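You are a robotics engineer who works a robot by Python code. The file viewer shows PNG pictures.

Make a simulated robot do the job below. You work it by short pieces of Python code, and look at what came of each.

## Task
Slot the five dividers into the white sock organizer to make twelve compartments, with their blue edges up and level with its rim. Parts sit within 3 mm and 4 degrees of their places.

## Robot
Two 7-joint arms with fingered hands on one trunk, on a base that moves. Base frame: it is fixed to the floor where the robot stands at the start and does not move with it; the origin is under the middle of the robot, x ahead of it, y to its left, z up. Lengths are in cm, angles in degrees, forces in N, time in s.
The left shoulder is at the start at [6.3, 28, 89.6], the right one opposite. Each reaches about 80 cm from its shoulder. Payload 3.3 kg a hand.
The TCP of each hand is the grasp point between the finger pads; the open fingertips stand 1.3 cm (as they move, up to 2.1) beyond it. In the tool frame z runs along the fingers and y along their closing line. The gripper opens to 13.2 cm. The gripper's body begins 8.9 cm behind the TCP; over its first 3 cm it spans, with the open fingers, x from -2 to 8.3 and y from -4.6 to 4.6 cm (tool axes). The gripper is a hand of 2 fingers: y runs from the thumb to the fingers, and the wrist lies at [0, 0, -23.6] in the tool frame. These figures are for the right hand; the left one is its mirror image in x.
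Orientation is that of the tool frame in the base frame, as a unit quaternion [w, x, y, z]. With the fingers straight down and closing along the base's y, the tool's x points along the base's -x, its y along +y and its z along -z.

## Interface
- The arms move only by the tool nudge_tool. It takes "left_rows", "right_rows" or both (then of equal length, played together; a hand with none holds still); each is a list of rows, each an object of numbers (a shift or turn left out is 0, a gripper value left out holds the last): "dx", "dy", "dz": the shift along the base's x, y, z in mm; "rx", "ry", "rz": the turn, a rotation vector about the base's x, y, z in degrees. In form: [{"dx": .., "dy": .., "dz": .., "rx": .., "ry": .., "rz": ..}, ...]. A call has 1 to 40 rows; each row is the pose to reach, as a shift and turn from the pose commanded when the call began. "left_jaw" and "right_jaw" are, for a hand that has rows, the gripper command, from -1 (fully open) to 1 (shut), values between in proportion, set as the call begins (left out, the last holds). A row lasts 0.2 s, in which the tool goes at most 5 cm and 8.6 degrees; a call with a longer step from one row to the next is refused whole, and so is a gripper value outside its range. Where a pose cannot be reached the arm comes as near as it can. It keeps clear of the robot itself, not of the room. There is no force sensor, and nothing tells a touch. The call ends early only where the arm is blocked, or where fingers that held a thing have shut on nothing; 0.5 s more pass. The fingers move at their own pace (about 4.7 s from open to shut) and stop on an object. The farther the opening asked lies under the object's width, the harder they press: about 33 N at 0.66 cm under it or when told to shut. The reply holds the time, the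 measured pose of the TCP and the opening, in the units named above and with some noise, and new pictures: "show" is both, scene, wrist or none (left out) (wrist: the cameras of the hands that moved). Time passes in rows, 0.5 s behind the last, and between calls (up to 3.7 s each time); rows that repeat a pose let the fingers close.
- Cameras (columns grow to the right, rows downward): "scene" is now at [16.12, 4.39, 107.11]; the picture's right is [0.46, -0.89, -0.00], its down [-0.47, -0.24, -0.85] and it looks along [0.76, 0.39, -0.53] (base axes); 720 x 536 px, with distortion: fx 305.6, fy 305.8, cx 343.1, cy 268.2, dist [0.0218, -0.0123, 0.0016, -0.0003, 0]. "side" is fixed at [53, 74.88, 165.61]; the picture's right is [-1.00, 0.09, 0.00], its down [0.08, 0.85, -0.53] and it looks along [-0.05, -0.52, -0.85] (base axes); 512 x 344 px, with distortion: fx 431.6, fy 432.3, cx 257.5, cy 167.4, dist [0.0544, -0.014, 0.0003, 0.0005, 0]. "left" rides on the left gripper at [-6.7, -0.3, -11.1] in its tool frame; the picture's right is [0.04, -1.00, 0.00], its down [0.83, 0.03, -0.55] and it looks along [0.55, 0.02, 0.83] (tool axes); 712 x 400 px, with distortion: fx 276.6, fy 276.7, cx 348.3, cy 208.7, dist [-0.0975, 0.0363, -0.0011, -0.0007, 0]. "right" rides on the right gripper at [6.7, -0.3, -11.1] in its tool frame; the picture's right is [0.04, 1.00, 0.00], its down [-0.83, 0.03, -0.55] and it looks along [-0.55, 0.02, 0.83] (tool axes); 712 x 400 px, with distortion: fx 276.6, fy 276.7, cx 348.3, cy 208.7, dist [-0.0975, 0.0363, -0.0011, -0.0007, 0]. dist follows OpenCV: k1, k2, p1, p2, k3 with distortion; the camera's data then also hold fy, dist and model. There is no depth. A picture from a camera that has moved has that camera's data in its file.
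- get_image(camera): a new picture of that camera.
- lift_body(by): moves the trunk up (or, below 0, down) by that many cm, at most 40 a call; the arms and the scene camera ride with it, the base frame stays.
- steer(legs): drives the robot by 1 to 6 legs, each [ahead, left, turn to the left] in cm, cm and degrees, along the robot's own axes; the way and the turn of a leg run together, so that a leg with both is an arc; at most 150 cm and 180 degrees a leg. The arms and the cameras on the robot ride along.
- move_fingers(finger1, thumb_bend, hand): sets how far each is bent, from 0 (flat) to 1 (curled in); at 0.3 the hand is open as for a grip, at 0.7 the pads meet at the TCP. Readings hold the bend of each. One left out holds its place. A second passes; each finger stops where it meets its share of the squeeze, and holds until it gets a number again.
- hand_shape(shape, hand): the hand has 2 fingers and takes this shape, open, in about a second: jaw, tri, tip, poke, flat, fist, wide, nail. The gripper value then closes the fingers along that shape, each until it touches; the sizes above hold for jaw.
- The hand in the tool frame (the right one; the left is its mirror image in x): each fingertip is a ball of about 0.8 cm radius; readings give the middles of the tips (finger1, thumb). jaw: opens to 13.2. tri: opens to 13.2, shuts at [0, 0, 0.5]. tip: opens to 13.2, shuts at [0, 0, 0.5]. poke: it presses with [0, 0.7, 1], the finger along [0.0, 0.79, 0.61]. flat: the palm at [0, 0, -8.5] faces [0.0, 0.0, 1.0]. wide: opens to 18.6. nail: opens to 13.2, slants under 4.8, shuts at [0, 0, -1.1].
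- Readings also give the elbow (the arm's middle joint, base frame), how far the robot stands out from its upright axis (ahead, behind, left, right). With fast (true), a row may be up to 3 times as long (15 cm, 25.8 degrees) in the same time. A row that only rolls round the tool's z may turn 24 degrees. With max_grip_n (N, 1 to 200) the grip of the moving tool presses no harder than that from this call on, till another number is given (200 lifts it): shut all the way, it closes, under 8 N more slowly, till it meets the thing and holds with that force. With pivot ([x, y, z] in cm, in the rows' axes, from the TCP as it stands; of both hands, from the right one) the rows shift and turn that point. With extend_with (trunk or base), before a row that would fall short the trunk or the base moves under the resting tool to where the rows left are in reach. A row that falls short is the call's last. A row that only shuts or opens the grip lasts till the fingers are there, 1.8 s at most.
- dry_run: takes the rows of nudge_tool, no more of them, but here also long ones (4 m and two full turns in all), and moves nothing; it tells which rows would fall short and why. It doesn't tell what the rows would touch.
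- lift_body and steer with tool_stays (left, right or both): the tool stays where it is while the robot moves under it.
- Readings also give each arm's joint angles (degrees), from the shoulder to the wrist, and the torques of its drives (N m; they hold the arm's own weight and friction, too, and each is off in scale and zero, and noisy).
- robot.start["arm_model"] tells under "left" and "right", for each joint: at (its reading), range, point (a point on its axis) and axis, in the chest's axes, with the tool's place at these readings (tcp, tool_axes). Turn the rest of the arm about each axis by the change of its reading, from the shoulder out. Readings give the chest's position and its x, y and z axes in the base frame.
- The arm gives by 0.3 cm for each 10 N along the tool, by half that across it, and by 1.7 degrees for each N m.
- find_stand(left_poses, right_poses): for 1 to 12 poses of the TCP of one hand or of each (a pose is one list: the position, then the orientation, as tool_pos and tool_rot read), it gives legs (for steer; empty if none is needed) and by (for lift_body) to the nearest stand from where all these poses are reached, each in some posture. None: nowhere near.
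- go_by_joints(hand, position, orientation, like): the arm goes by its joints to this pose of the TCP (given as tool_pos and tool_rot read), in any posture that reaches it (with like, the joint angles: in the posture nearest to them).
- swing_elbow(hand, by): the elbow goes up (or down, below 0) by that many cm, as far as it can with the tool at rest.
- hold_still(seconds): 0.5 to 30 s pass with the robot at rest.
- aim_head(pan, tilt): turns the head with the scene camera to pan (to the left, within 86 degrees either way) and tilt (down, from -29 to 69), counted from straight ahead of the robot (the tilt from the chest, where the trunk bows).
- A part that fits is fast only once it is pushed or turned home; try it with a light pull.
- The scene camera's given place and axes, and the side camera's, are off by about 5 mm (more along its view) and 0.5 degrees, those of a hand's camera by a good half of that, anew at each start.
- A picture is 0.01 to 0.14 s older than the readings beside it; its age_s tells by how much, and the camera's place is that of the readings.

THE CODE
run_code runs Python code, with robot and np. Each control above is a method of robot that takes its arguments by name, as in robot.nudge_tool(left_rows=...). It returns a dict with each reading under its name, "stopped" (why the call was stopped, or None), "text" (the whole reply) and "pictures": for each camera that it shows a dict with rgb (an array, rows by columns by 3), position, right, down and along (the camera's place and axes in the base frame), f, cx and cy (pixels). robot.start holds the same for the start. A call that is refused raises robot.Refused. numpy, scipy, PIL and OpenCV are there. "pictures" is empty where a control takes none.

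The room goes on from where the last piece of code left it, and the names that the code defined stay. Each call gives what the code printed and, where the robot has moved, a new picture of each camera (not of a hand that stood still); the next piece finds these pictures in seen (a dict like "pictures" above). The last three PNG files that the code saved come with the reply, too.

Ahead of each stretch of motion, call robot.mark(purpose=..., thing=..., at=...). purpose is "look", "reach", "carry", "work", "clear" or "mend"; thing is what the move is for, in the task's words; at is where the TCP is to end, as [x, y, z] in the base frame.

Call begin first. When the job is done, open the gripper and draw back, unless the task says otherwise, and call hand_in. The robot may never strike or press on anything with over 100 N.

Request:
begin()

```text
The code runs in /workdir/runs/start0.
time: 0.0
left_tool_pos: [18.52, 21.56, 99.66]
left_tool_rot: [0.0, 0.001, 1.0, -0.001]
left_gripper_width: 13.18
left_shape: jaw
left_bend: [0.3, 0.3]
left_fingertips: [[-0.06, 7.36, 0.45], [-0.12, -7.5, 0.52]]
left_joint angles: [5.4, 146.7, 57.9, 105.8, 67.6, 114.9, 36.8]
left_joint torques: [3.75, 2.11, 2.51, -2.98, 0.07, -0.05, 0.01]
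left_elbow: [10.64, 41.97, 114.71]
right_tool_pos: [27.89, 5.52, 98.55]
right_tool_rot: [0.0, 0.0, 1.0, -0.001]
right_gripper_width: 13.2
right_shape: jaw
right_bend: [0.3, 0.3]
right_fingertips: [[-0.03, 7.43, 0.45], [-0.01, -7.36, 0.53]]
right_joint angles: [166.6, -18.2, -119.3, 49.3, 48.4, 108.7, -161.7]
right_joint torques: [7.22, 7.8, 1.13, -4.52, -0.03, -0.02, -0.02]
right_elbow: [18.81, -16.56, 113.27]
trunk travel left (down, up): [-18.1, 58.0]
robot x, y, heading: [-0.11, 0.17, -0.2]
stands out: [34.5, 28.0, 49.4, 34.4]
chest position: [4.7, 0.14, 89.85]
chest axes: [[0.9776, -0.0003, -0.2106], [0.0, 1.0, -0.0015], [0.2106, 0.0015, 0.9776]]
head pan, tilt: [27.1, 31.6]
at 0 s; pictures: scene, right, left, side
```

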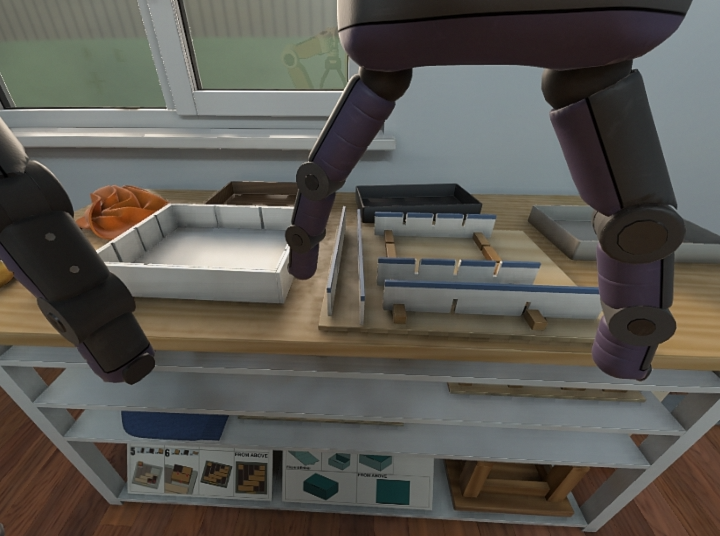

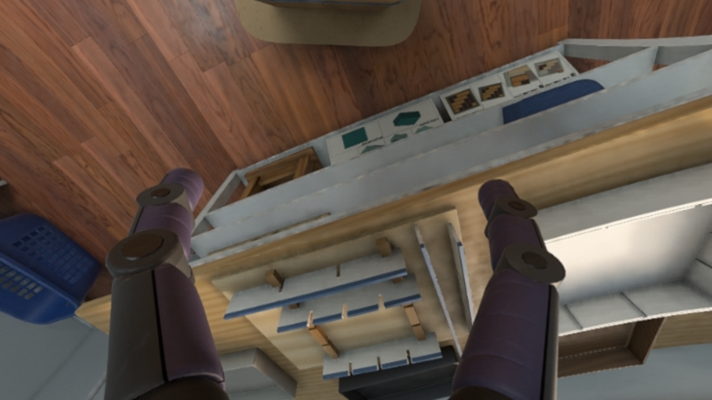

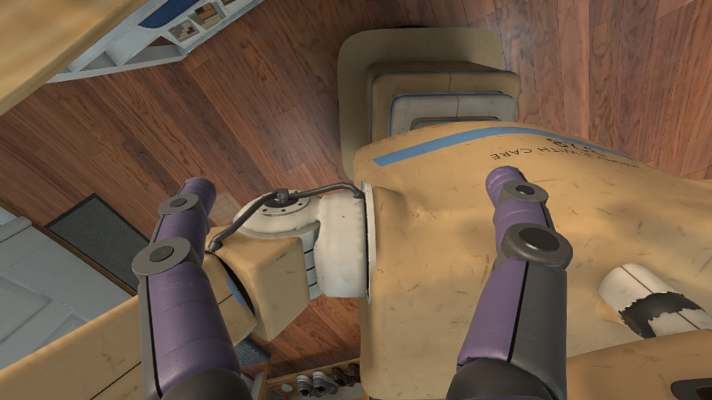

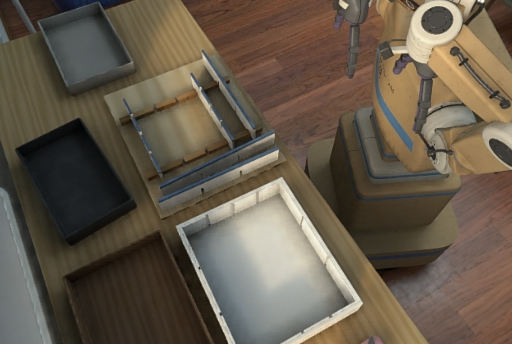

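```python
from PIL import Image
import cv2, json
print(robot.start.keys())
P=robot.start['pictures']
for k,v in P.items():
    print(k,{a:(b if a!='rgb' else b.shape) for a,b in v.items()})
print(robot.start['arm_model'])
def crop(pic,box,s,name):
    rgb=pic['rgb'] if isinstance(pic,dict) else pic
    im=Image.fromarray(np.asarray(rgb).astype(np.uint8)).crop(box)
    im=im.resize((im.width*s,im.height*s),Image.BICUBIC); im.save(name)
crop(P['side'],(90,30,380,344),4,'a.png')
crop(P['scene'],(300,170,640,350),4,'b.png')
crop(P['right'],(190,190,500,400),4,'c.png')
```

```text
dict_keys(['stopped', 'text', 'time', 'left_tool_pos', 'left_tool_rot', 'left_gripper_width', 'left_shape', 'left_bend', 'left_fingertips', 'left_joint angles', 'left_joint torques', 'left_elbow', 'right_tool_pos', 'right_tool_rot', 'right_gripper_width', 'right_shape', 'right_bend', 'right_fingertips', 'right_joint angles', 'right_joint torques', 'right_elbow', 'trunk travel left (down, up)', 'robot x, y, heading', 'stands out', 'chest position', 'chest axes', 'head pan, tilt', 'pictures', 'arm_model'])
scene {'position': array([ 16.12,   4.39, 107.11]), 'right': array([ 4.555e-01, -8.902e-01, -1.000e-04]), 'down': array([-0.4688, -0.2398, -0.8501]), 'along': array([ 0.7568,  0.3872, -0.5266]), 'f': 305.6, 'cx': 343.1, 'cy': 268.2, 'fy': 305.8, 'dist': array([ 0.0218, -0.0123,  0.0016, -0.0003,  0.    ]), 'model': 'radial', 'age_s': 0.036, 'rgb': (536, 720, 3)}
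right {'position': array([ 21.05,   5.22, 109.81]), 'right': array([-3.920e-02,  9.993e-01, -8.000e-04]), 'down': array([0.8327, 0.0331, 0.5527]), 'along': array([ 0.5523,  0.021 , -0.8334]), 'f': 276.6, 'cx': 348.3, 'cy': 208.7, 'fy': 276.7, 'dist': array([-0.0975,  0.0363, -0.0011, -0.0007,  0.    ]), 'model': 'radial', 'age_s': 0.027, 'rgb': (400, 712, 3)}
left {'position': array([ 25.27,  21.22, 110.99]), 'right': array([-0.0419, -0.9992,  0.0011]), 'down': array([-0.8317,  0.0354,  0.5542]), 'along': array([-0.5537,  0.0223, -0.8324]), 'f': 276.6, 'cx': 348.3, 'cy': 208.7, 'fy': 276.7, 'dist': array([-0.0975,  0.0363, -0.0011, -0.0007,  0.    ]), 'model': 'radial', 'age_s': 0.05, 'rgb': (400, 712, 3)}
side {'position': array([ 53.  ,  74.88, 165.61]), 'right': array([-0.9959,  0.0909,  0.    ]), 'down': array([ 0.0773,  0.8464, -0.5269]), 'along': array([-0.0479, -0.5247, -0.8499]), 'f': 431.6, 'cx': 257.5, 'cy': 167.4, 'fy': 432.3, 'dist': array([ 0.0544, -0.014 ,  0.0003,  0.0005,  0.    ]), 'model': 'radial', 'age_s': 0.058, 'rgb': (344, 512, 3)}
{'left': {'at': [5.38, 146.66, 57.95, 105.77, 67.64, 114.87, 36.84], 'range': [[-66.0, 170.0], [-23.0, 147.0], [-147.0, 147.0], [2.0, 144.0], [-84.0, 84.0], [-115.0, 115.0], [-172.0, 172.0]], 'point': [[1.69, 21.28, 0.08], [1.69, 27.88, 0.09], [0.98, 32.67, 7.36], [0.7, 41.85, 25.78], [10.49, 26.34, 33.76], [6.1, 21.19, 35.84], [7.27, 21.2, 30.47]], 'axis': [[0.0003, -1.0, -0.0015], [0.9953, 0.0002, 0.097], [0.0812, -0.5484, -0.8323], [0.8717, 0.444, -0.2075], [-0.0532, -0.3351, -0.9407], [0.7822, -0.5996, 0.1693], [-0.2128, -0.0017, 0.9771]], 'slides': [False, False, False, False, False, False, False], 'tcp': [11.13, 21.23, 12.75], 'tool_axes': [[-0.9771, 0.0, -0.2128], [-0.0004, 1.0, 0.0016], [0.2128, 0.0017, -0.9771]]},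 'right': {'at': [166.55, -18.17, -119.29, 49.28, 48.42, 108.67, -161.72], 'range': [[-66.0, 170.0], [-23.0, 147.0], [-147.0, 147.0], [2.0, 144.0], [-84.0, 84.0], [-115.0, 115.0], [-172.0, 172.0]], 'point': [[1.71, -21.55, 0.02], [1.71, -28.16, 0.01], [3.61, -25.45, 8.09], [9.23, -16.77, 25.89], [17.95, -1.18, 34.88], [15.41, 5.18, 36.66], [16.59, 5.19, 31.28]], 'axis': [[0.0003, -1.0, -0.0015], [0.9733, 0.0007, -0.2295], [0.2179, 0.3105, 0.9253], [-0.884, 0.4645, 0.0524], [-0.1046, -0.3058, 0.9463], [-0.9275, -0.3134, -0.2038], [0.214, 0.0019, -0.9768]], 'slides': [False, False, False, False, False, False, False], 'tcp': [20.47, 5.23, 13.57], 'tool_axes': [[-0.9768, 0.0003, -0.214], [-0.0001, 1.0, 0.0019], [0.214, 0.0019, -0.9768]]}}
at 0 s; pictures: a.png, b.png, c.png
```

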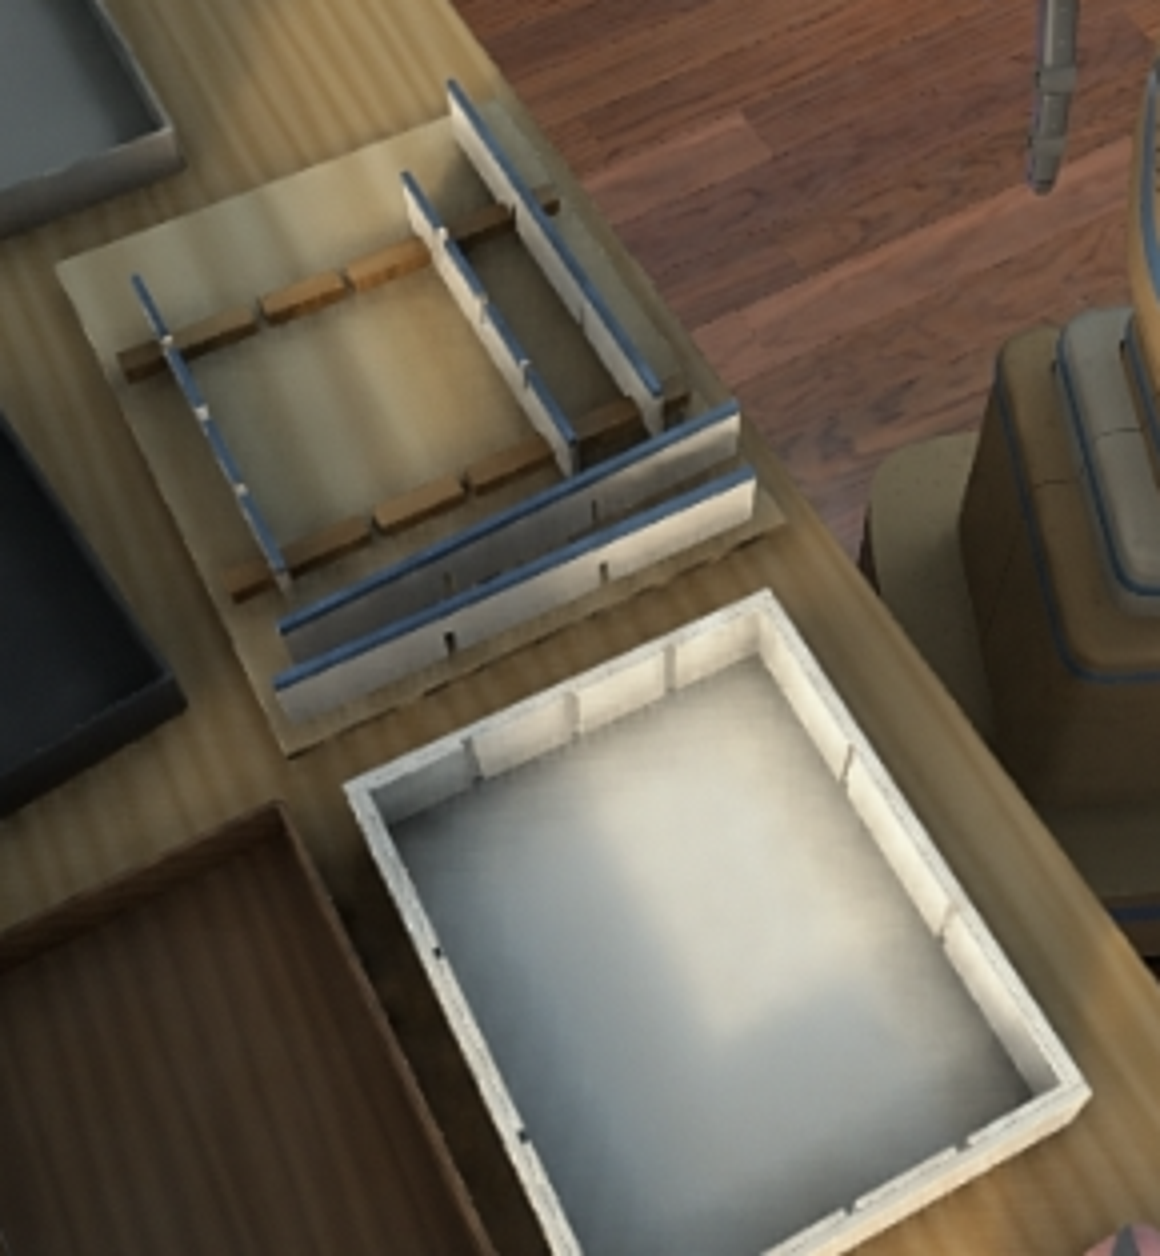

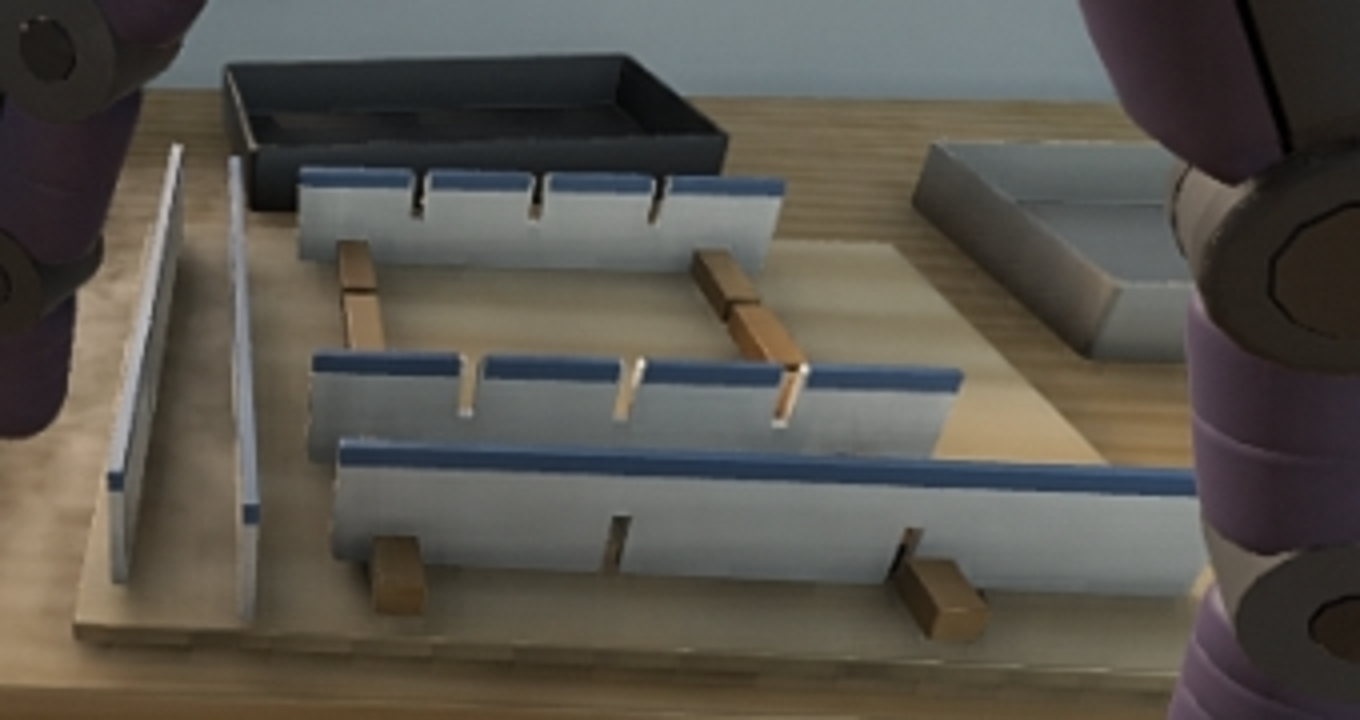

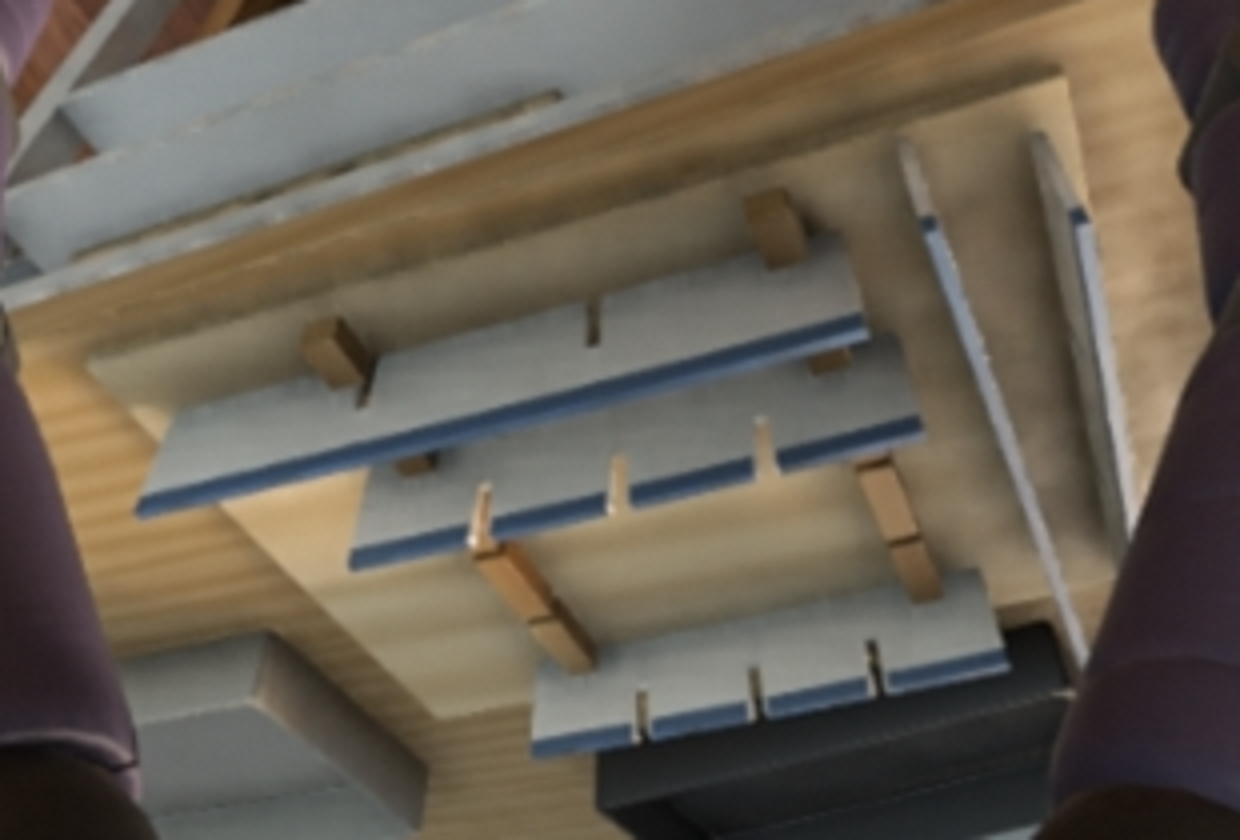

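```python
from scipy.spatial.transform import Rotation as Rot
from scipy.optimize import least_squares
from PIL import ImageDraw
def camR(c):
    R=np.array([c['right'],c['down'],c['along']],float)
    u,s,vt=np.linalg.svd(R); return u@vt
def K(c): return np.array([[c['f'],0,c['cx']],[0,c['fy'],c['cy']],[0,0,1.]])
def proj(c,X):
    X=np.atleast_2d(np.array(X,float)); Y=(X-c['position'])@camR(c).T
    x=Y[:,0]/Y[:,2]; y=Y[:,1]/Y[:,2]; k1,k2,p1,p2,k3=c['dist']
    r2=x*x+y*y; d=1+k1*r2+k2*r2*r2+k3*r2**3
    xd=x*d+2*p1*x*y+p2*(r2+2*x*x); yd=y*d+p1*(r2+2*y*y)+2*p2*x*y
    return np.stack([c['f']*xd+c['cx'],c['fy']*yd+c['cy']],1)
def ray(c,uv):
    uv=np.atleast_2d(np.array(uv,float))
    n=cv2.undistortPointsIter(uv.reshape(-1,1,2),K(c),np.array(c['dist'],float),None,None,(cv2.TERM_CRITERIA_COUNT|cv2.TERM_CRITERIA_EPS,100,1e-9)).reshape(-1,2)
    d=np.c_[n,np.ones(len(n))]@camR(c); return d/np.linalg.norm(d,axis=1,keepdims=True)
def onz(c,uv,z):
    d=ray(c,uv); t=(z-c['position'][2])/d[:,2]; return c['position']+d*t[:,None]
def tri(*obs):
    A=np.zeros((3,3));b=np.zeros(3)
    for c,uv in obs:
        d=ray(c,uv)[0]; M=np.eye(3)-np.outer(d,d); A+=M; b+=M@c['position']
    X=np.linalg.solve(A,b)
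    return X,[np.round(proj(c,X)[0]-uv,1) for c,uv in obs]
def avg(cam,n=6):
    ps=[robot.get_image(camera=cam) for i in range(n)]
    cs=[p['pictures'][cam] for p in ps]
    c=dict(cs[0]); c['rgb']=np.mean([x['rgb'].astype(float) for x in cs],0)
    for k in ['position','right','down','along']: c[k]=np.mean([x[k] for x in cs],0)
    c['reads']=ps
    return c
np.set_printoptions(precision=2,suppress=True)
r=robot.get_image(camera='side'); print(r.keys(), r['text'])
S0={k:avg(k) for k in ['scene','side','right']}
crop(S0['scene'],(60,170,340,330),5,'a.png')
crop(S0['right'],(520,150,712,350),6,'b.png')
crop(S0['side'],(160,160,380,344),6,'c.png')
```

```text
dict_keys(['stopped', 'text', 'taken', 'pictures']) taken
at 0 s; pictures: a.png, b.png, c.png
```

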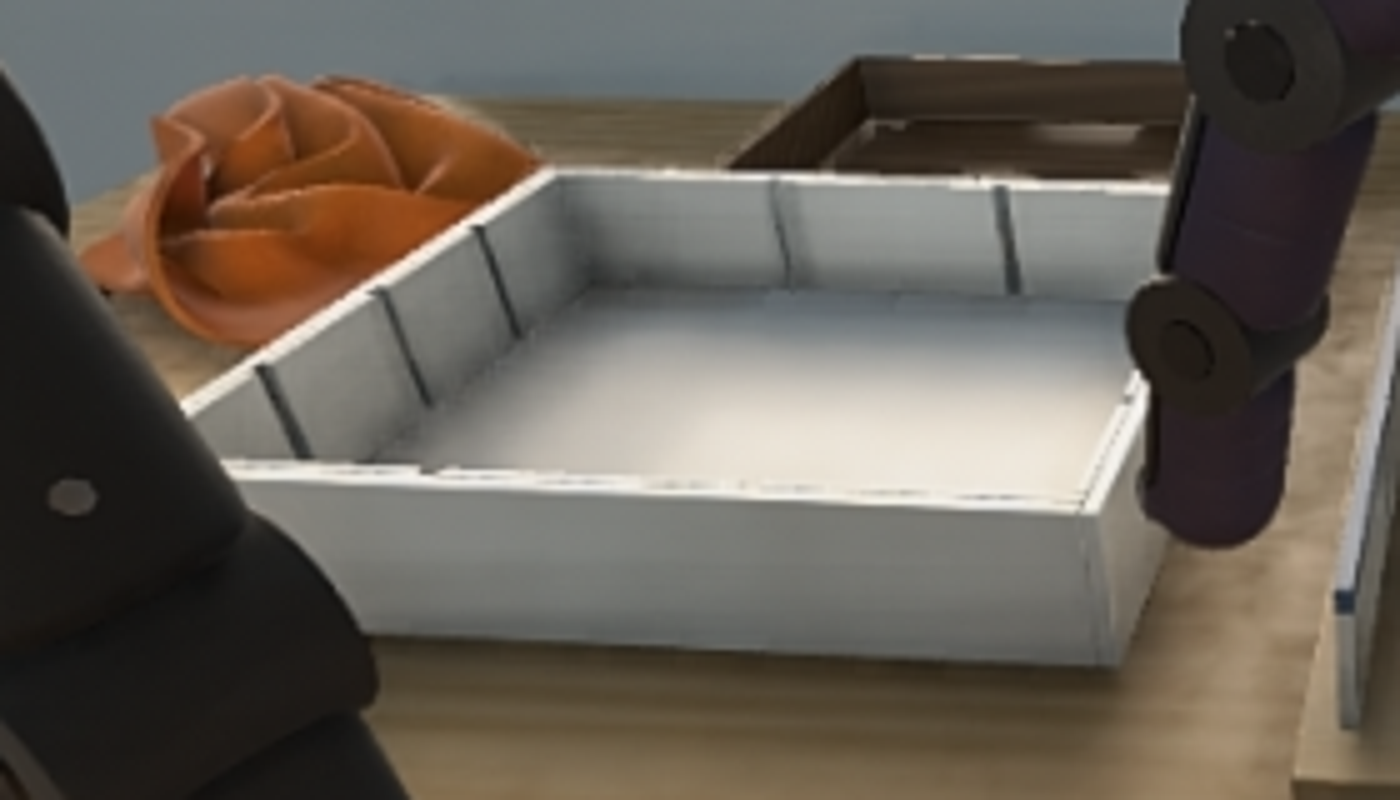

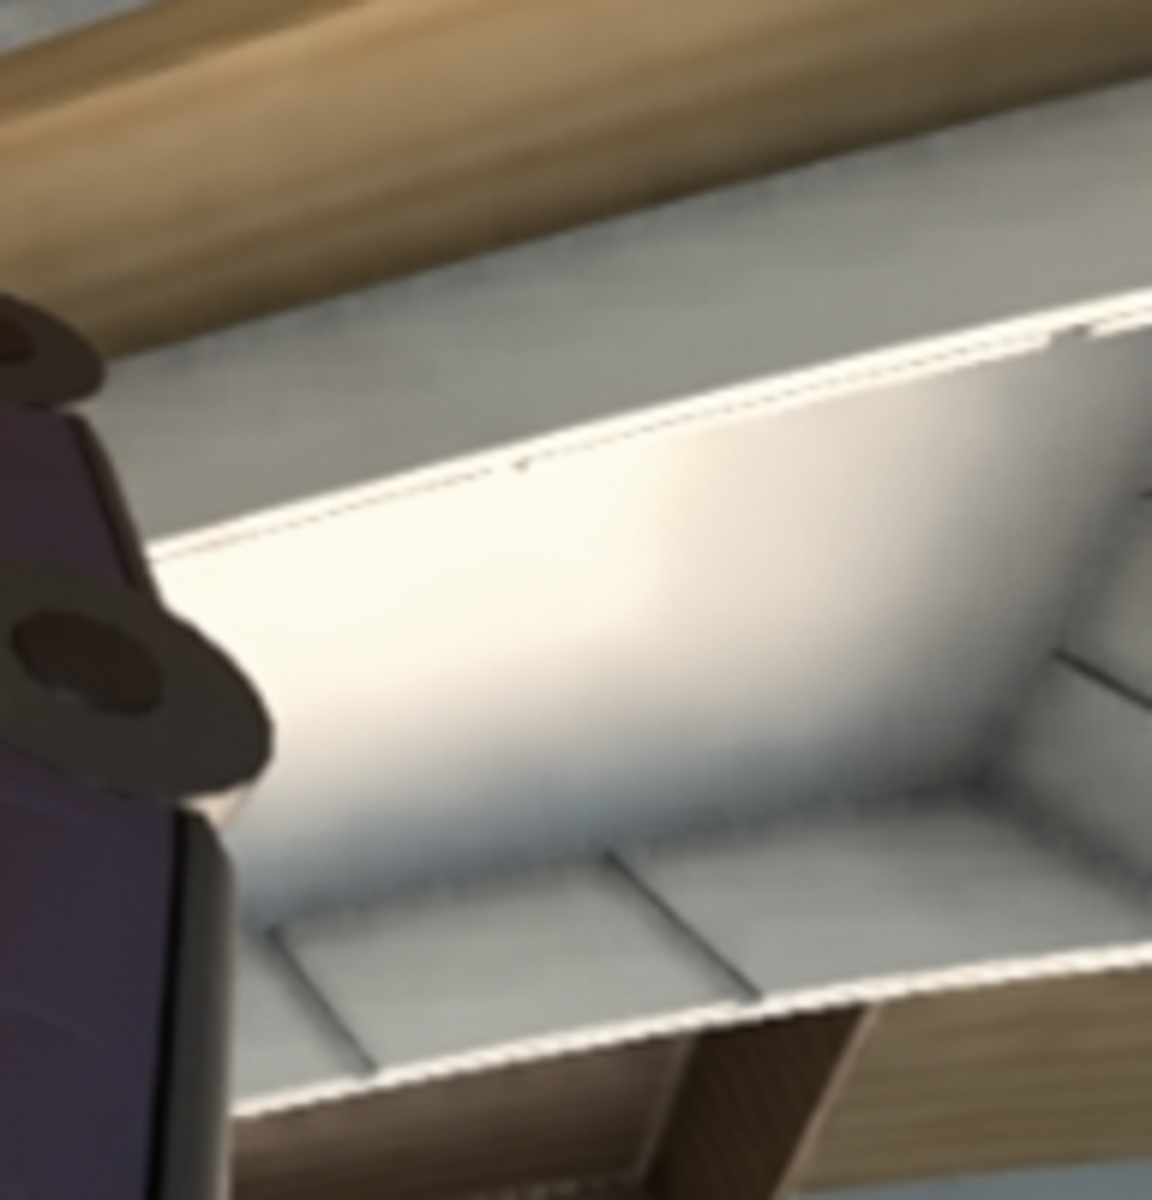

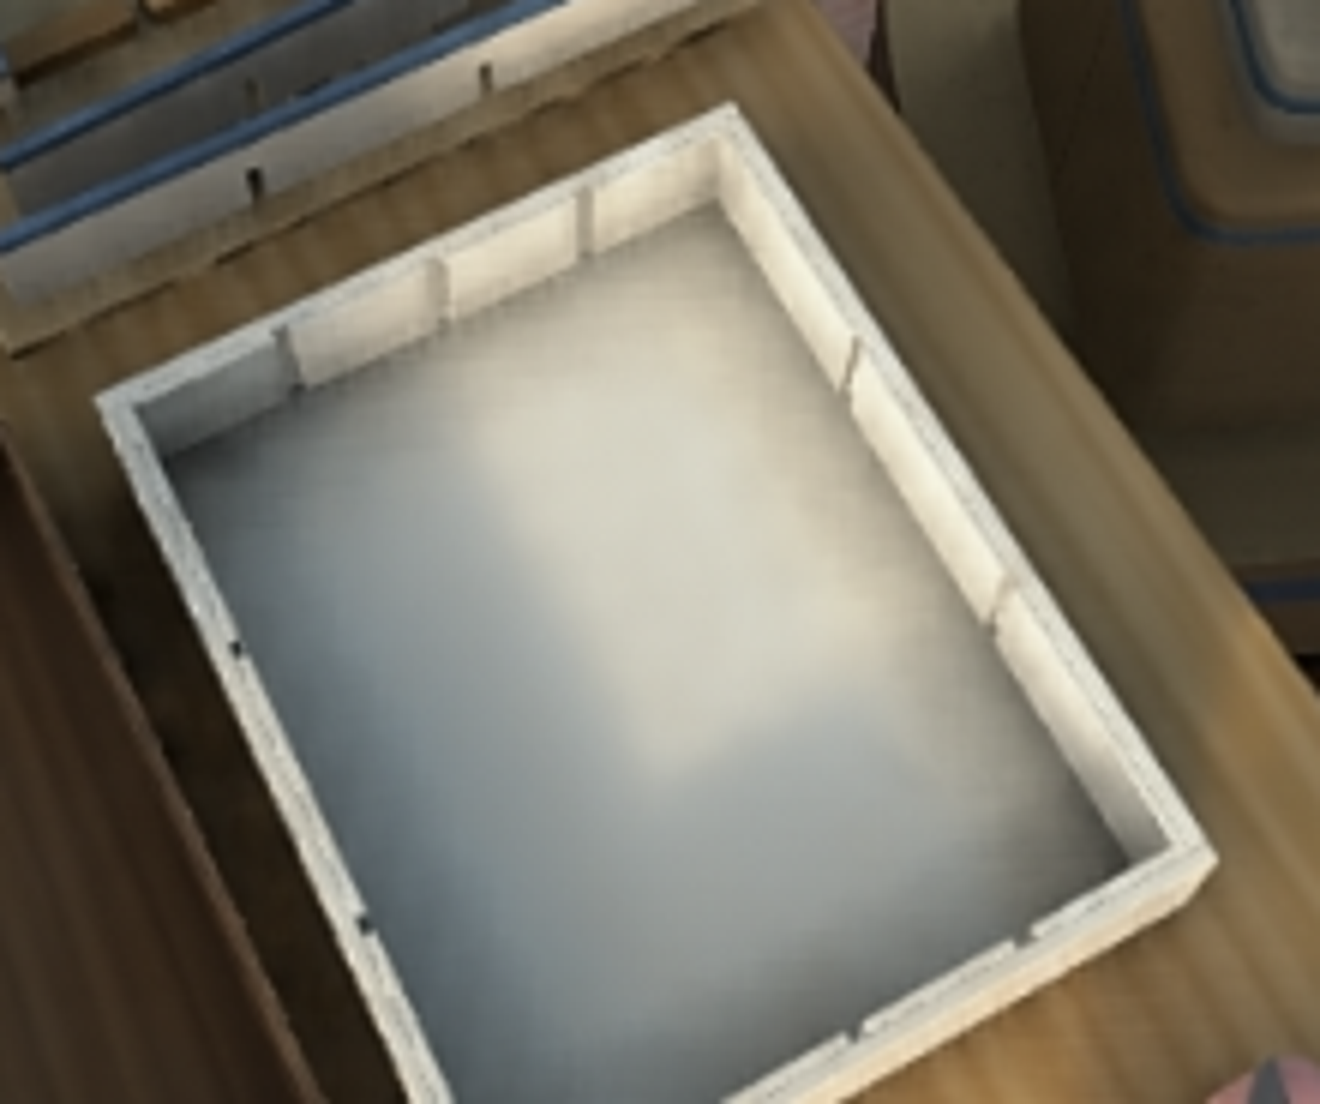

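```python
def cp(x0,y0,s): return lambda x,y: np.array([x0+(x+.5)/s-.5,y0+(y+.5)/s-.5])
sd=cp(90,30,4); sc=cp(300,170,4); rt=cp(190,190,4); sc2=cp(60,170,5); rt2=cp(520,150,6); sd2=cp(160,160,6)
A,B,C=S0['side'],S0['scene'],S0['right']
pts={
'L1 left top':[(A,sd(660,390)),(B,sc(341,441)),(C,rt(868,335))],
'L1 right top':[(A,sd(451,82)),(C,rt(137,517))],
'S1 left top':[(A,sd(575,440)),(B,sc(314,354)),(C,rt(925,434))],
'S1 right top':[(A,sd(406,174)),(B,sc(962,371)),(C,rt(350,569))],
'S2 left top':[(A,sd(283,570)),(B,sc(301,169)),(C,rt(1008,667))],
'S2 right top':[(A,sd(136,277)),(B,sc(785,180)),(C,rt(532,755))],
'L2 near top':[(A,sd(738,404)),(B,sc(251,505)),(C,rt(930,230))],
'L2 far top':[(A,sd(280,627)),(B,sc(235,157))],
'L3 near top':[(A,sd(753,472)),(B,sc(116,472)),(C,rt(1081,222))],
'L3 far top':[(A,sd(276,681)),(B,sc(177,146))],
'L3 near bot':[(A,sd(751,516)),(B,sc(119,581)),(C,rt(1038,135))],
'L2 near bot':[(B,sc(246,617)),(C,rt(905,140))],
'board near left':[(A,sd(788,522)),(B,sc(75,625)),(C,rt(1065,76))],
'board far right':[(A,sd(56,264)),(B,sc(890,243)),(C,rt(437,718))],
'box NR top':[(A,sd2(732,101)),(B,sc2(1097,513))],
'box NL top':[(A,sd2(1217,856))],
'far groove R':[(A,sd2(240,648)),(B,sc2(1000,186)),(C,rt2(375,1072))],
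'far groove L':[(A,sd2(368,922)),(B,sc2(775,180)),(C,rt2(758,997))],
'near groove R':[(A,sd2(856,342)),(C,rt2(515,467))],
'near groove L':[(A,sd2(1008,581)),(B,sc2(428,470)),(C,rt2(1070,335))],
'left groove 1':[(A,sd2(1022,940)),(B,sc2(262,366))],
'left groove 2':[(A,sd2(854,1034)),(B,sc2(380,290))],
}
T={}
for k,o in pts.items():
    if len(o)>1:
        X,res=tri(*o); T[k]=X; print(k,X,res)
```

```text
L1 left top [47.91 14.16 84.78] [array([0.9, 0.8]), array([2.9, 1.8]), array([1.9, 2.6])]
L1 right top [ 59.64 -12.96  84.28] [array([0.1, 0.2]), array([-0.3,  0.2])]
S1 left top [53.1  17.14 84.6 ] [array([0.8, 0.8]), array([2.5, 1.5]), array([1.8, 2.2])]
S1 right top [62.51 -4.19 84.68] [array([0.7, 1.3]), array([6. , 1.6]), array([3.1, 2.4])]
S2 left top [69.56 24.35 84.65] [array([0.6, 0.6]), array([1.7, 1.5]), array([1.8, 2.1])]
S2 right top [78.87  2.86 84.65] [array([0.8, 1.3]), array([3.7, 1.6]), array([2.4, 2.6])]
L2 near top [43.47 15.41 84.64] [array([0.9, 0.6]), array([2.7, 2.6]), array([2.2, 3.1])]
L2 far top [69.58 28.14 85.03] [array([0.5, 0.7]), array([ 0.7, -0.5])]
L3 near top [43.16 20.08 84.51] [array([0.8, 0.3]), array([1.4, 2.7]), array([1.5, 3.3])]
L3 far top [69.66 31.4  85.04] [array([0.6, 0.8]), array([ 0.9, -0.5])]
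L3 near bot [43.14 20.1  80.02] [array([0.6, 0.1]), array([1.2, 2.8]), array([1.6, 3. ])]
L2 near bot [40.44 14.28 83.44] [array([2. , 0.4]), array([ 1.9, -0.3])]
board near left [40.94 20.53 79.7 ] [array([0.8, 0.2]), array([1. , 2.8]), array([1.2, 3.2])]
board far right [85.57 -2.95 79.81] [array([0.8, 1.3]), array([4. , 1.6]), array([2.2, 2.4])]
box NR top [43.35 27.92 84.89] [array([0.5, 0.4]), array([ 1. , -0.5])]
far groove R [61.31 46.62 84.63] [array([1.5, 0.9]), array([0. , 1.5]), array([-0.3,  3.3])]
far groove L [57.63 55.38 84.58] [array([1.5, 0.6]), array([-0.4,  1.7]), array([-0.6,  3.5])]
near groove R [39.91 37.64 84.33] [array([2. , 0.8]), array([-3. ,  2.6])]
near groove L [36.41 46.45 84.53] [array([1.3, 0.1]), array([-1.5,  1.9]), array([-2.9,  4.3])]
left groove 1 [38.41 57.48 84.63] [array([-0.8, -0.3]), array([-1.1,  0.2])]
left groove 2 [43.8  59.7  84.66] [array([-0.5, -0.2]), array([-0.7,  0.1])]
at 0 s; pictures: none, as the robot has not moved
```

```python
th=np.radians(23); U=np.array([np.cos(th),np.sin(th),0]); V=np.array([-np.sin(th),np.cos(th),0]); Z=np.array([0,0,1.])
def uvz(X): return np.array(X)@np.array([U,V,Z]).T
def xyz(u,v,z): return u*U+v*V+z*Z
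for k,X in T.items(): print(k,uvz(X))
S0['left']=avg('left',3); D=S0['left']
print('table edge',uvz(onz(A,[[182,0],[300,170],[413,343]],79.1)), uvz(onz(B,[[20,333],[360,348],[700,358]],79.1)))
print('shelf foot',uvz(onz(B,[[113,505],[590,531]],0)),uvz(onz(C,[[577,75]],0)))
print('shelf leg top',tri((B,np.array([590,531.])),(C,np.array([237,172.]))))
for z in [0,10,20,25,30]:
    print(z,'base front',onz(C,[[330,46],[240,10],[420,10]],z).round(1).tolist(),onz(D,[[420,27],[338,90]],z).round(1).tolist(),onz(A,[[310,150],[370,266],[452,240]],z).round(1).tolist())
crop(A,(256,0,512,344),3,'a.png')
```

```text
L1 left top [49.63 -5.69 84.78]
L1 right top [ 49.84 -35.23  84.28]
S1 left top [55.57 -4.97 84.6 ]
S1 right top [ 55.9  -28.28  84.68]
S2 left top [73.55 -4.77 84.65]
S2 right top [ 73.72 -28.19  84.65]
L2 near top [46.03 -2.8  84.64]
L2 far top [75.04 -1.29 85.03]
L3 near top [47.58  1.62 84.51]
L3 far top [76.39  1.69 85.04]
L3 near bot [47.56  1.64 80.02]
L2 near bot [42.81 -2.65 83.44]
board near left [45.71  2.9  79.7 ]
board far right [ 77.62 -36.15  79.81]
box NR top [50.81  8.77 84.89]
far groove R [74.65 18.96 84.63]
far groove L [74.69 28.46 84.58]
near groove R [51.44 19.06 84.33]
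near groove L [51.67 28.53 84.53]
left groove 1 [57.82 37.91 84.63]
left groove 2 [63.65 37.84 84.66]
table edge [[ 44.58 -63.16  79.1 ]
 [ 44.23   6.31  79.1 ]
 [ 45.34  48.47  79.1 ]] [[ 43.    41.41  79.1 ]
 [ 43.34  -2.41  79.1 ]
 [ 44.78 -42.42  79.1 ]]
shelf foot [[ 52.43  68.26   0.  ]
 [ 55.92 -68.31   0.  ]] [[63.51 73.22  0.  ]]
shelf leg top (array([ 61.73, -29.36,  28.64]), [array([2.6, 0.5]), array([ 1.3, -0.3])])
0 base front [[25.8, -1.1, 0.0], [15.8, -31.3, 0.0], [13.6, 28.8, 0.0]] [[25.6, -3.7, 0.0], [5.7, 25.8, 0.0]] [[18.6, -34.6, 0.0], [3.8, 22.0, 0.0], [-31.5, 14.1, 0.0]]
10 base front [[25.4, -0.5, 10.0], [16.2, -27.9, 10.0], [14.3, 26.6, 10.0]] [[25.6, -1.5, 10.0], [7.4, 25.4, 10.0]] [[20.7, -28.0, 10.0], [6.7, 25.2, 10.0], [-26.4, 17.8, 10.0]]
20 base front [[24.9, 0.1, 20.0], [16.7, -24.6, 20.0], [15.0, 24.5, 20.0]] [[25.6, 0.8, 20.0], [9.2, 25.0, 20.0]] [[22.8, -21.4, 20.0], [9.7, 28.4, 20.0], [-21.3, 21.5, 20.0]]
25 base front [[24.7, 0.4, 25.0], [17.0, -22.9, 25.0], [15.3, 23.4, 25.0]] [[25.5, 1.9, 25.0], [10.1, 24.8, 25.0]] [[23.8, -18.0, 25.0], [11.2, 30.0, 25.0], [-18.8, 23.3, 25.0]]
30 base front [[24.5, 0.6, 30.0], [17.2, -21.3, 30.0], [15.6, 22.3, 30.0]] [[25.5, 3.0, 30.0], [11.0, 24.6, 30.0]] [[24.9, -14.7, 30.0], [12.7, 31.6, 30.0], [-16.2, 25.1, 30.0]]
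at 0 s; pictures: a.png
```

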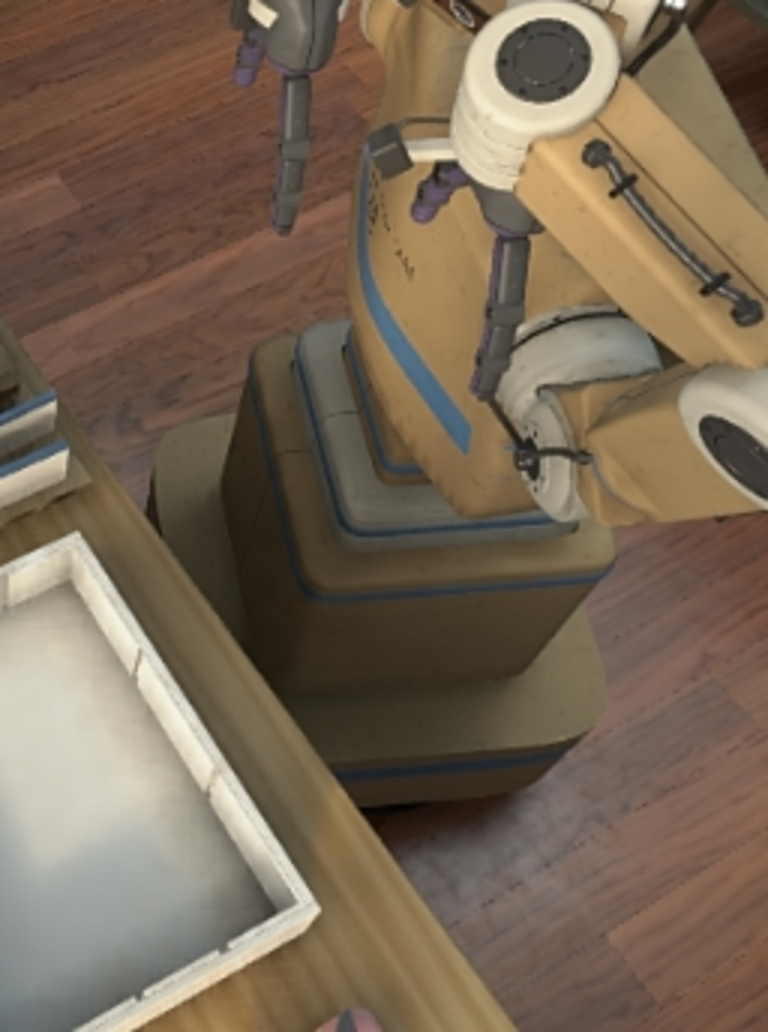

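```python
crop(B,(80,400,440,536),4,'a.png'); crop(C,(300,20,660,170),4,'b.png')
def Rtool(yaw):  # fingers down; yaw 0 => tool x = -X
    return Rot.from_euler('z',yaw,degrees=True).as_matrix()@np.diag([-1.,1,-1])
def quat(R):
    q=Rot.from_matrix(R).as_quat(); return [q[3],q[0],q[1],q[2]]
def Rq(q): return Rot.from_quat([q[1],q[2],q[3],q[0]]).as_matrix()
def pose(u,v,z,yaw): return [*map(float,xyz(u,v,z)),*map(float,quat(Rtool(23+yaw)))]
for sgn in (90,-90):
    PS=[pose(73.6,-14,83.5,sgn),pose(73.6,-14,92,sgn),pose(55.7,-16,83.5,sgn),pose(49.7,-20.5,83.5,sgn),pose(63,28.5,92,0),pose(63,19,83.5,0),pose(69,23.7,92,sgn),pose(69,23.7,83.5,sgn),pose(57,23.7,83.5,sgn),pose(61,0,83.5,0)]
    print(sgn,robot.find_stand(right_poses=PS)['text'])
```

```text
90 legs: [[7.5, 22.5, 0.0], [0.0, 0.0, 60.0]]
by: 10.0
-90 legs: [[0.0, 15.0, 0.0], [0.0, 0.0, 90.0]]
by: 20.0
at 0 s; pictures: scene, side, a.png, b.png
```

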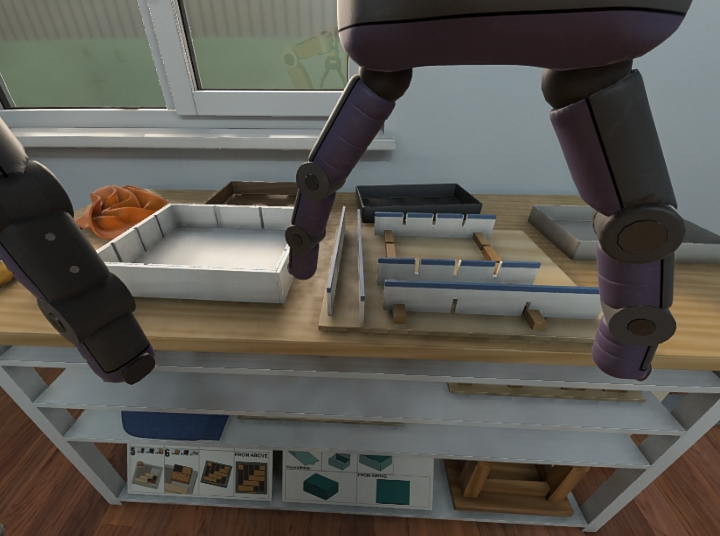

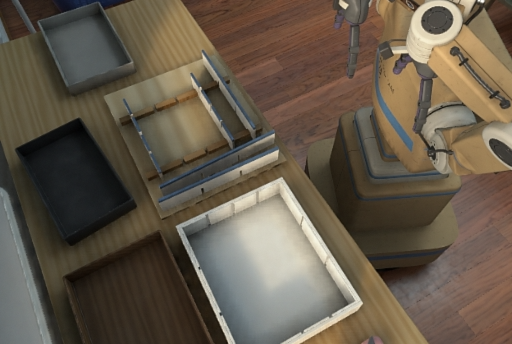

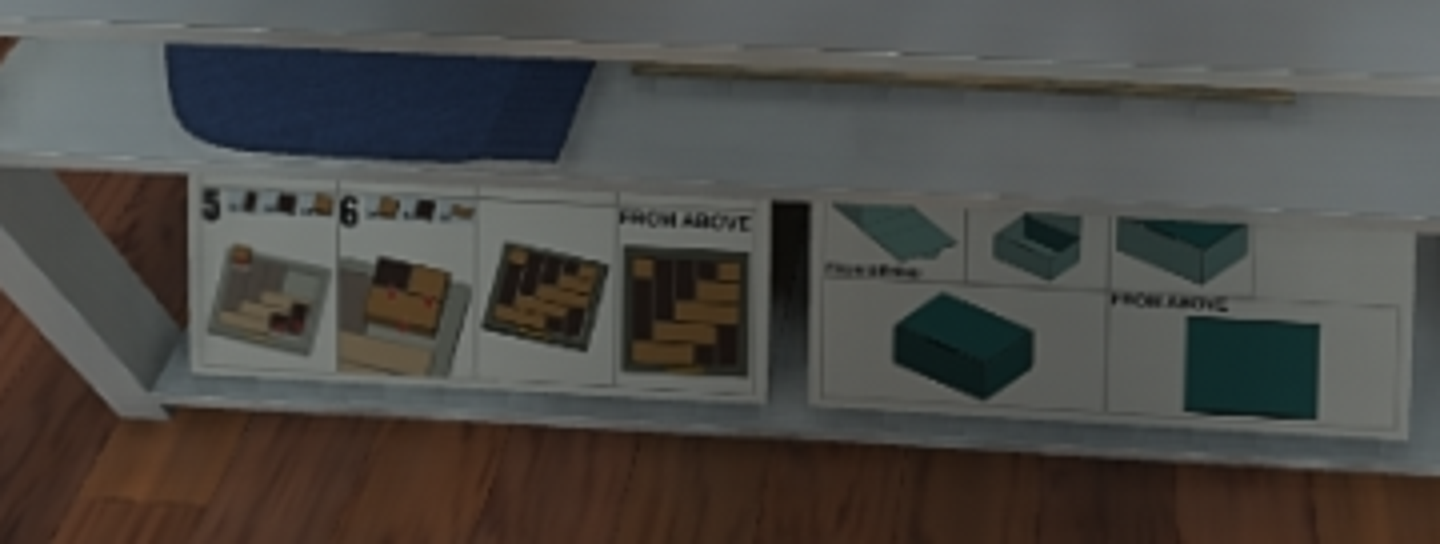

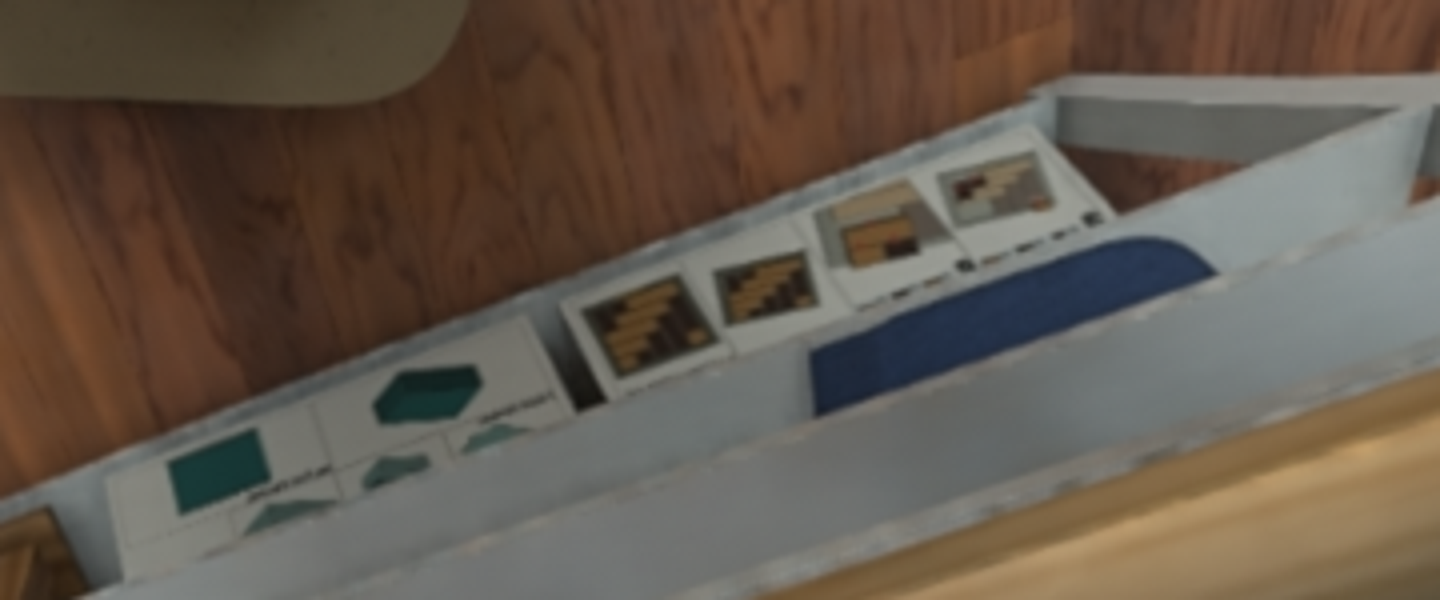

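```python
print(uvz(onz(C,[[568,38.5]],0)))
AM=robot.start['arm_model']['right']
def fk(q,AM=AM):
    R=np.eye(3);t=np.zeros(3);pts=[]
    for i in range(7):
        a=np.array(AM['axis'][i]);p=np.array(AM['point'][i]); pts.append(R@p+t)
        Ri=Rot.from_rotvec(a/np.linalg.norm(a)*np.radians(q[i]-AM['at'][i])).as_matrix()
        t=t+R@(p-Ri@p); R=R@Ri
    return R@np.array(AM['tcp'])+t, R@np.array(AM['tool_axes']).T, np.array(pts)
lo,hi=np.array(AM['range']).T
def ik(p,R,q0,w=0.002):
    def f(q):
        a,b,_=fk(q); return np.r_[a-p,20*Rot.from_matrix(b@R.T).as_rotvec(),w*(q-q0)]
    s=least_squares(f,np.clip(q0,lo+3.1,hi-3.1),bounds=(lo+3,hi-3)); return s.x,np.linalg.norm(s.fun[:6])
def chest(bu,bv,hd,z,bow=0,x=0):
    Rb=Rot.from_euler('z',hd,degrees=True).as_matrix()
    return xyz(bu,bv,z)+Rb@[x,0,0], Rb@Rot.from_euler('y',bow,degrees=True).as_matrix()
print(fk(np.zeros(7)))
rng=np.random.default_rng(0)
cp_,cR=chest(18,25,35,110)
for tg in [(60,0,84,0),(60,-16,84,90),(60,-16,84,-90)]:
    print(tg)
    for i in range(10):
        q,e=ik(cR.T@(xyz(*tg[:3])-cp_),cR.T@Rtool(23+tg[3]),rng.uniform(lo,hi),0.0003)
        if e<.1: print(q.round(0),uvz(cR@fk(q)[2][3]+cp_).round(0))
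```

```text
[[49.54 69.19  0.  ]]
(array([  1.98, -28.04, -79.62]), array([[-0.,  1.,  0.],
       [ 1.,  0.,  0.],
       [ 0.,  0., -1.]]), array([[  1.71, -21.55,   0.02],
       [  1.71, -28.16,   0.01],
       [  1.74, -28.15,  -8.72],
       [  4.65, -28.11, -29.1 ],
       [  1.88, -28.09, -48.91],
       [  1.9 , -28.07, -55.98],
       [  1.92, -28.07, -61.49]]))
(60, 0, 84, 0)
[-48. 144.  34. 114. -52.  20.  79.] [ 48. -14. 125.]
[131. -18. 144. 114.  41.  22. 105.] [ 46.  10. 127.]
[ 111.   48. -111.  110.  -81.   12.   73.] [ 50. -17. 117.]
(60, -16, 84, 90)
[-32. 144. -11. 108. -27.  28. -31.] [ 43. -16. 128.]
[-32. 131.   6. 106. -49.  24. -39.] [ 42. -21. 125.]
[116.  -2. 113. 105.  62.  20.  -1.] [ 52.   2. 122.]
(60, -16, 84, -90)
[138.  14. 144. 109.  16.  29. 164.] [ 47.  -7. 129.]
[-31. 134.   2. 107. -44.  25. 143.] [ 42. -20. 126.]
[-44. 116.  36. 103. -75.  15. 133.] [ 42. -25. 119.]
[-50. 113.  46. 102. -81.  13. 132.] [ 42. -25. 117.]
[-44. 116.  35. 103. -75.  15. 133.] [ 42. -25. 119.]
at 0 s; pictures: none, as the robot has not moved
```

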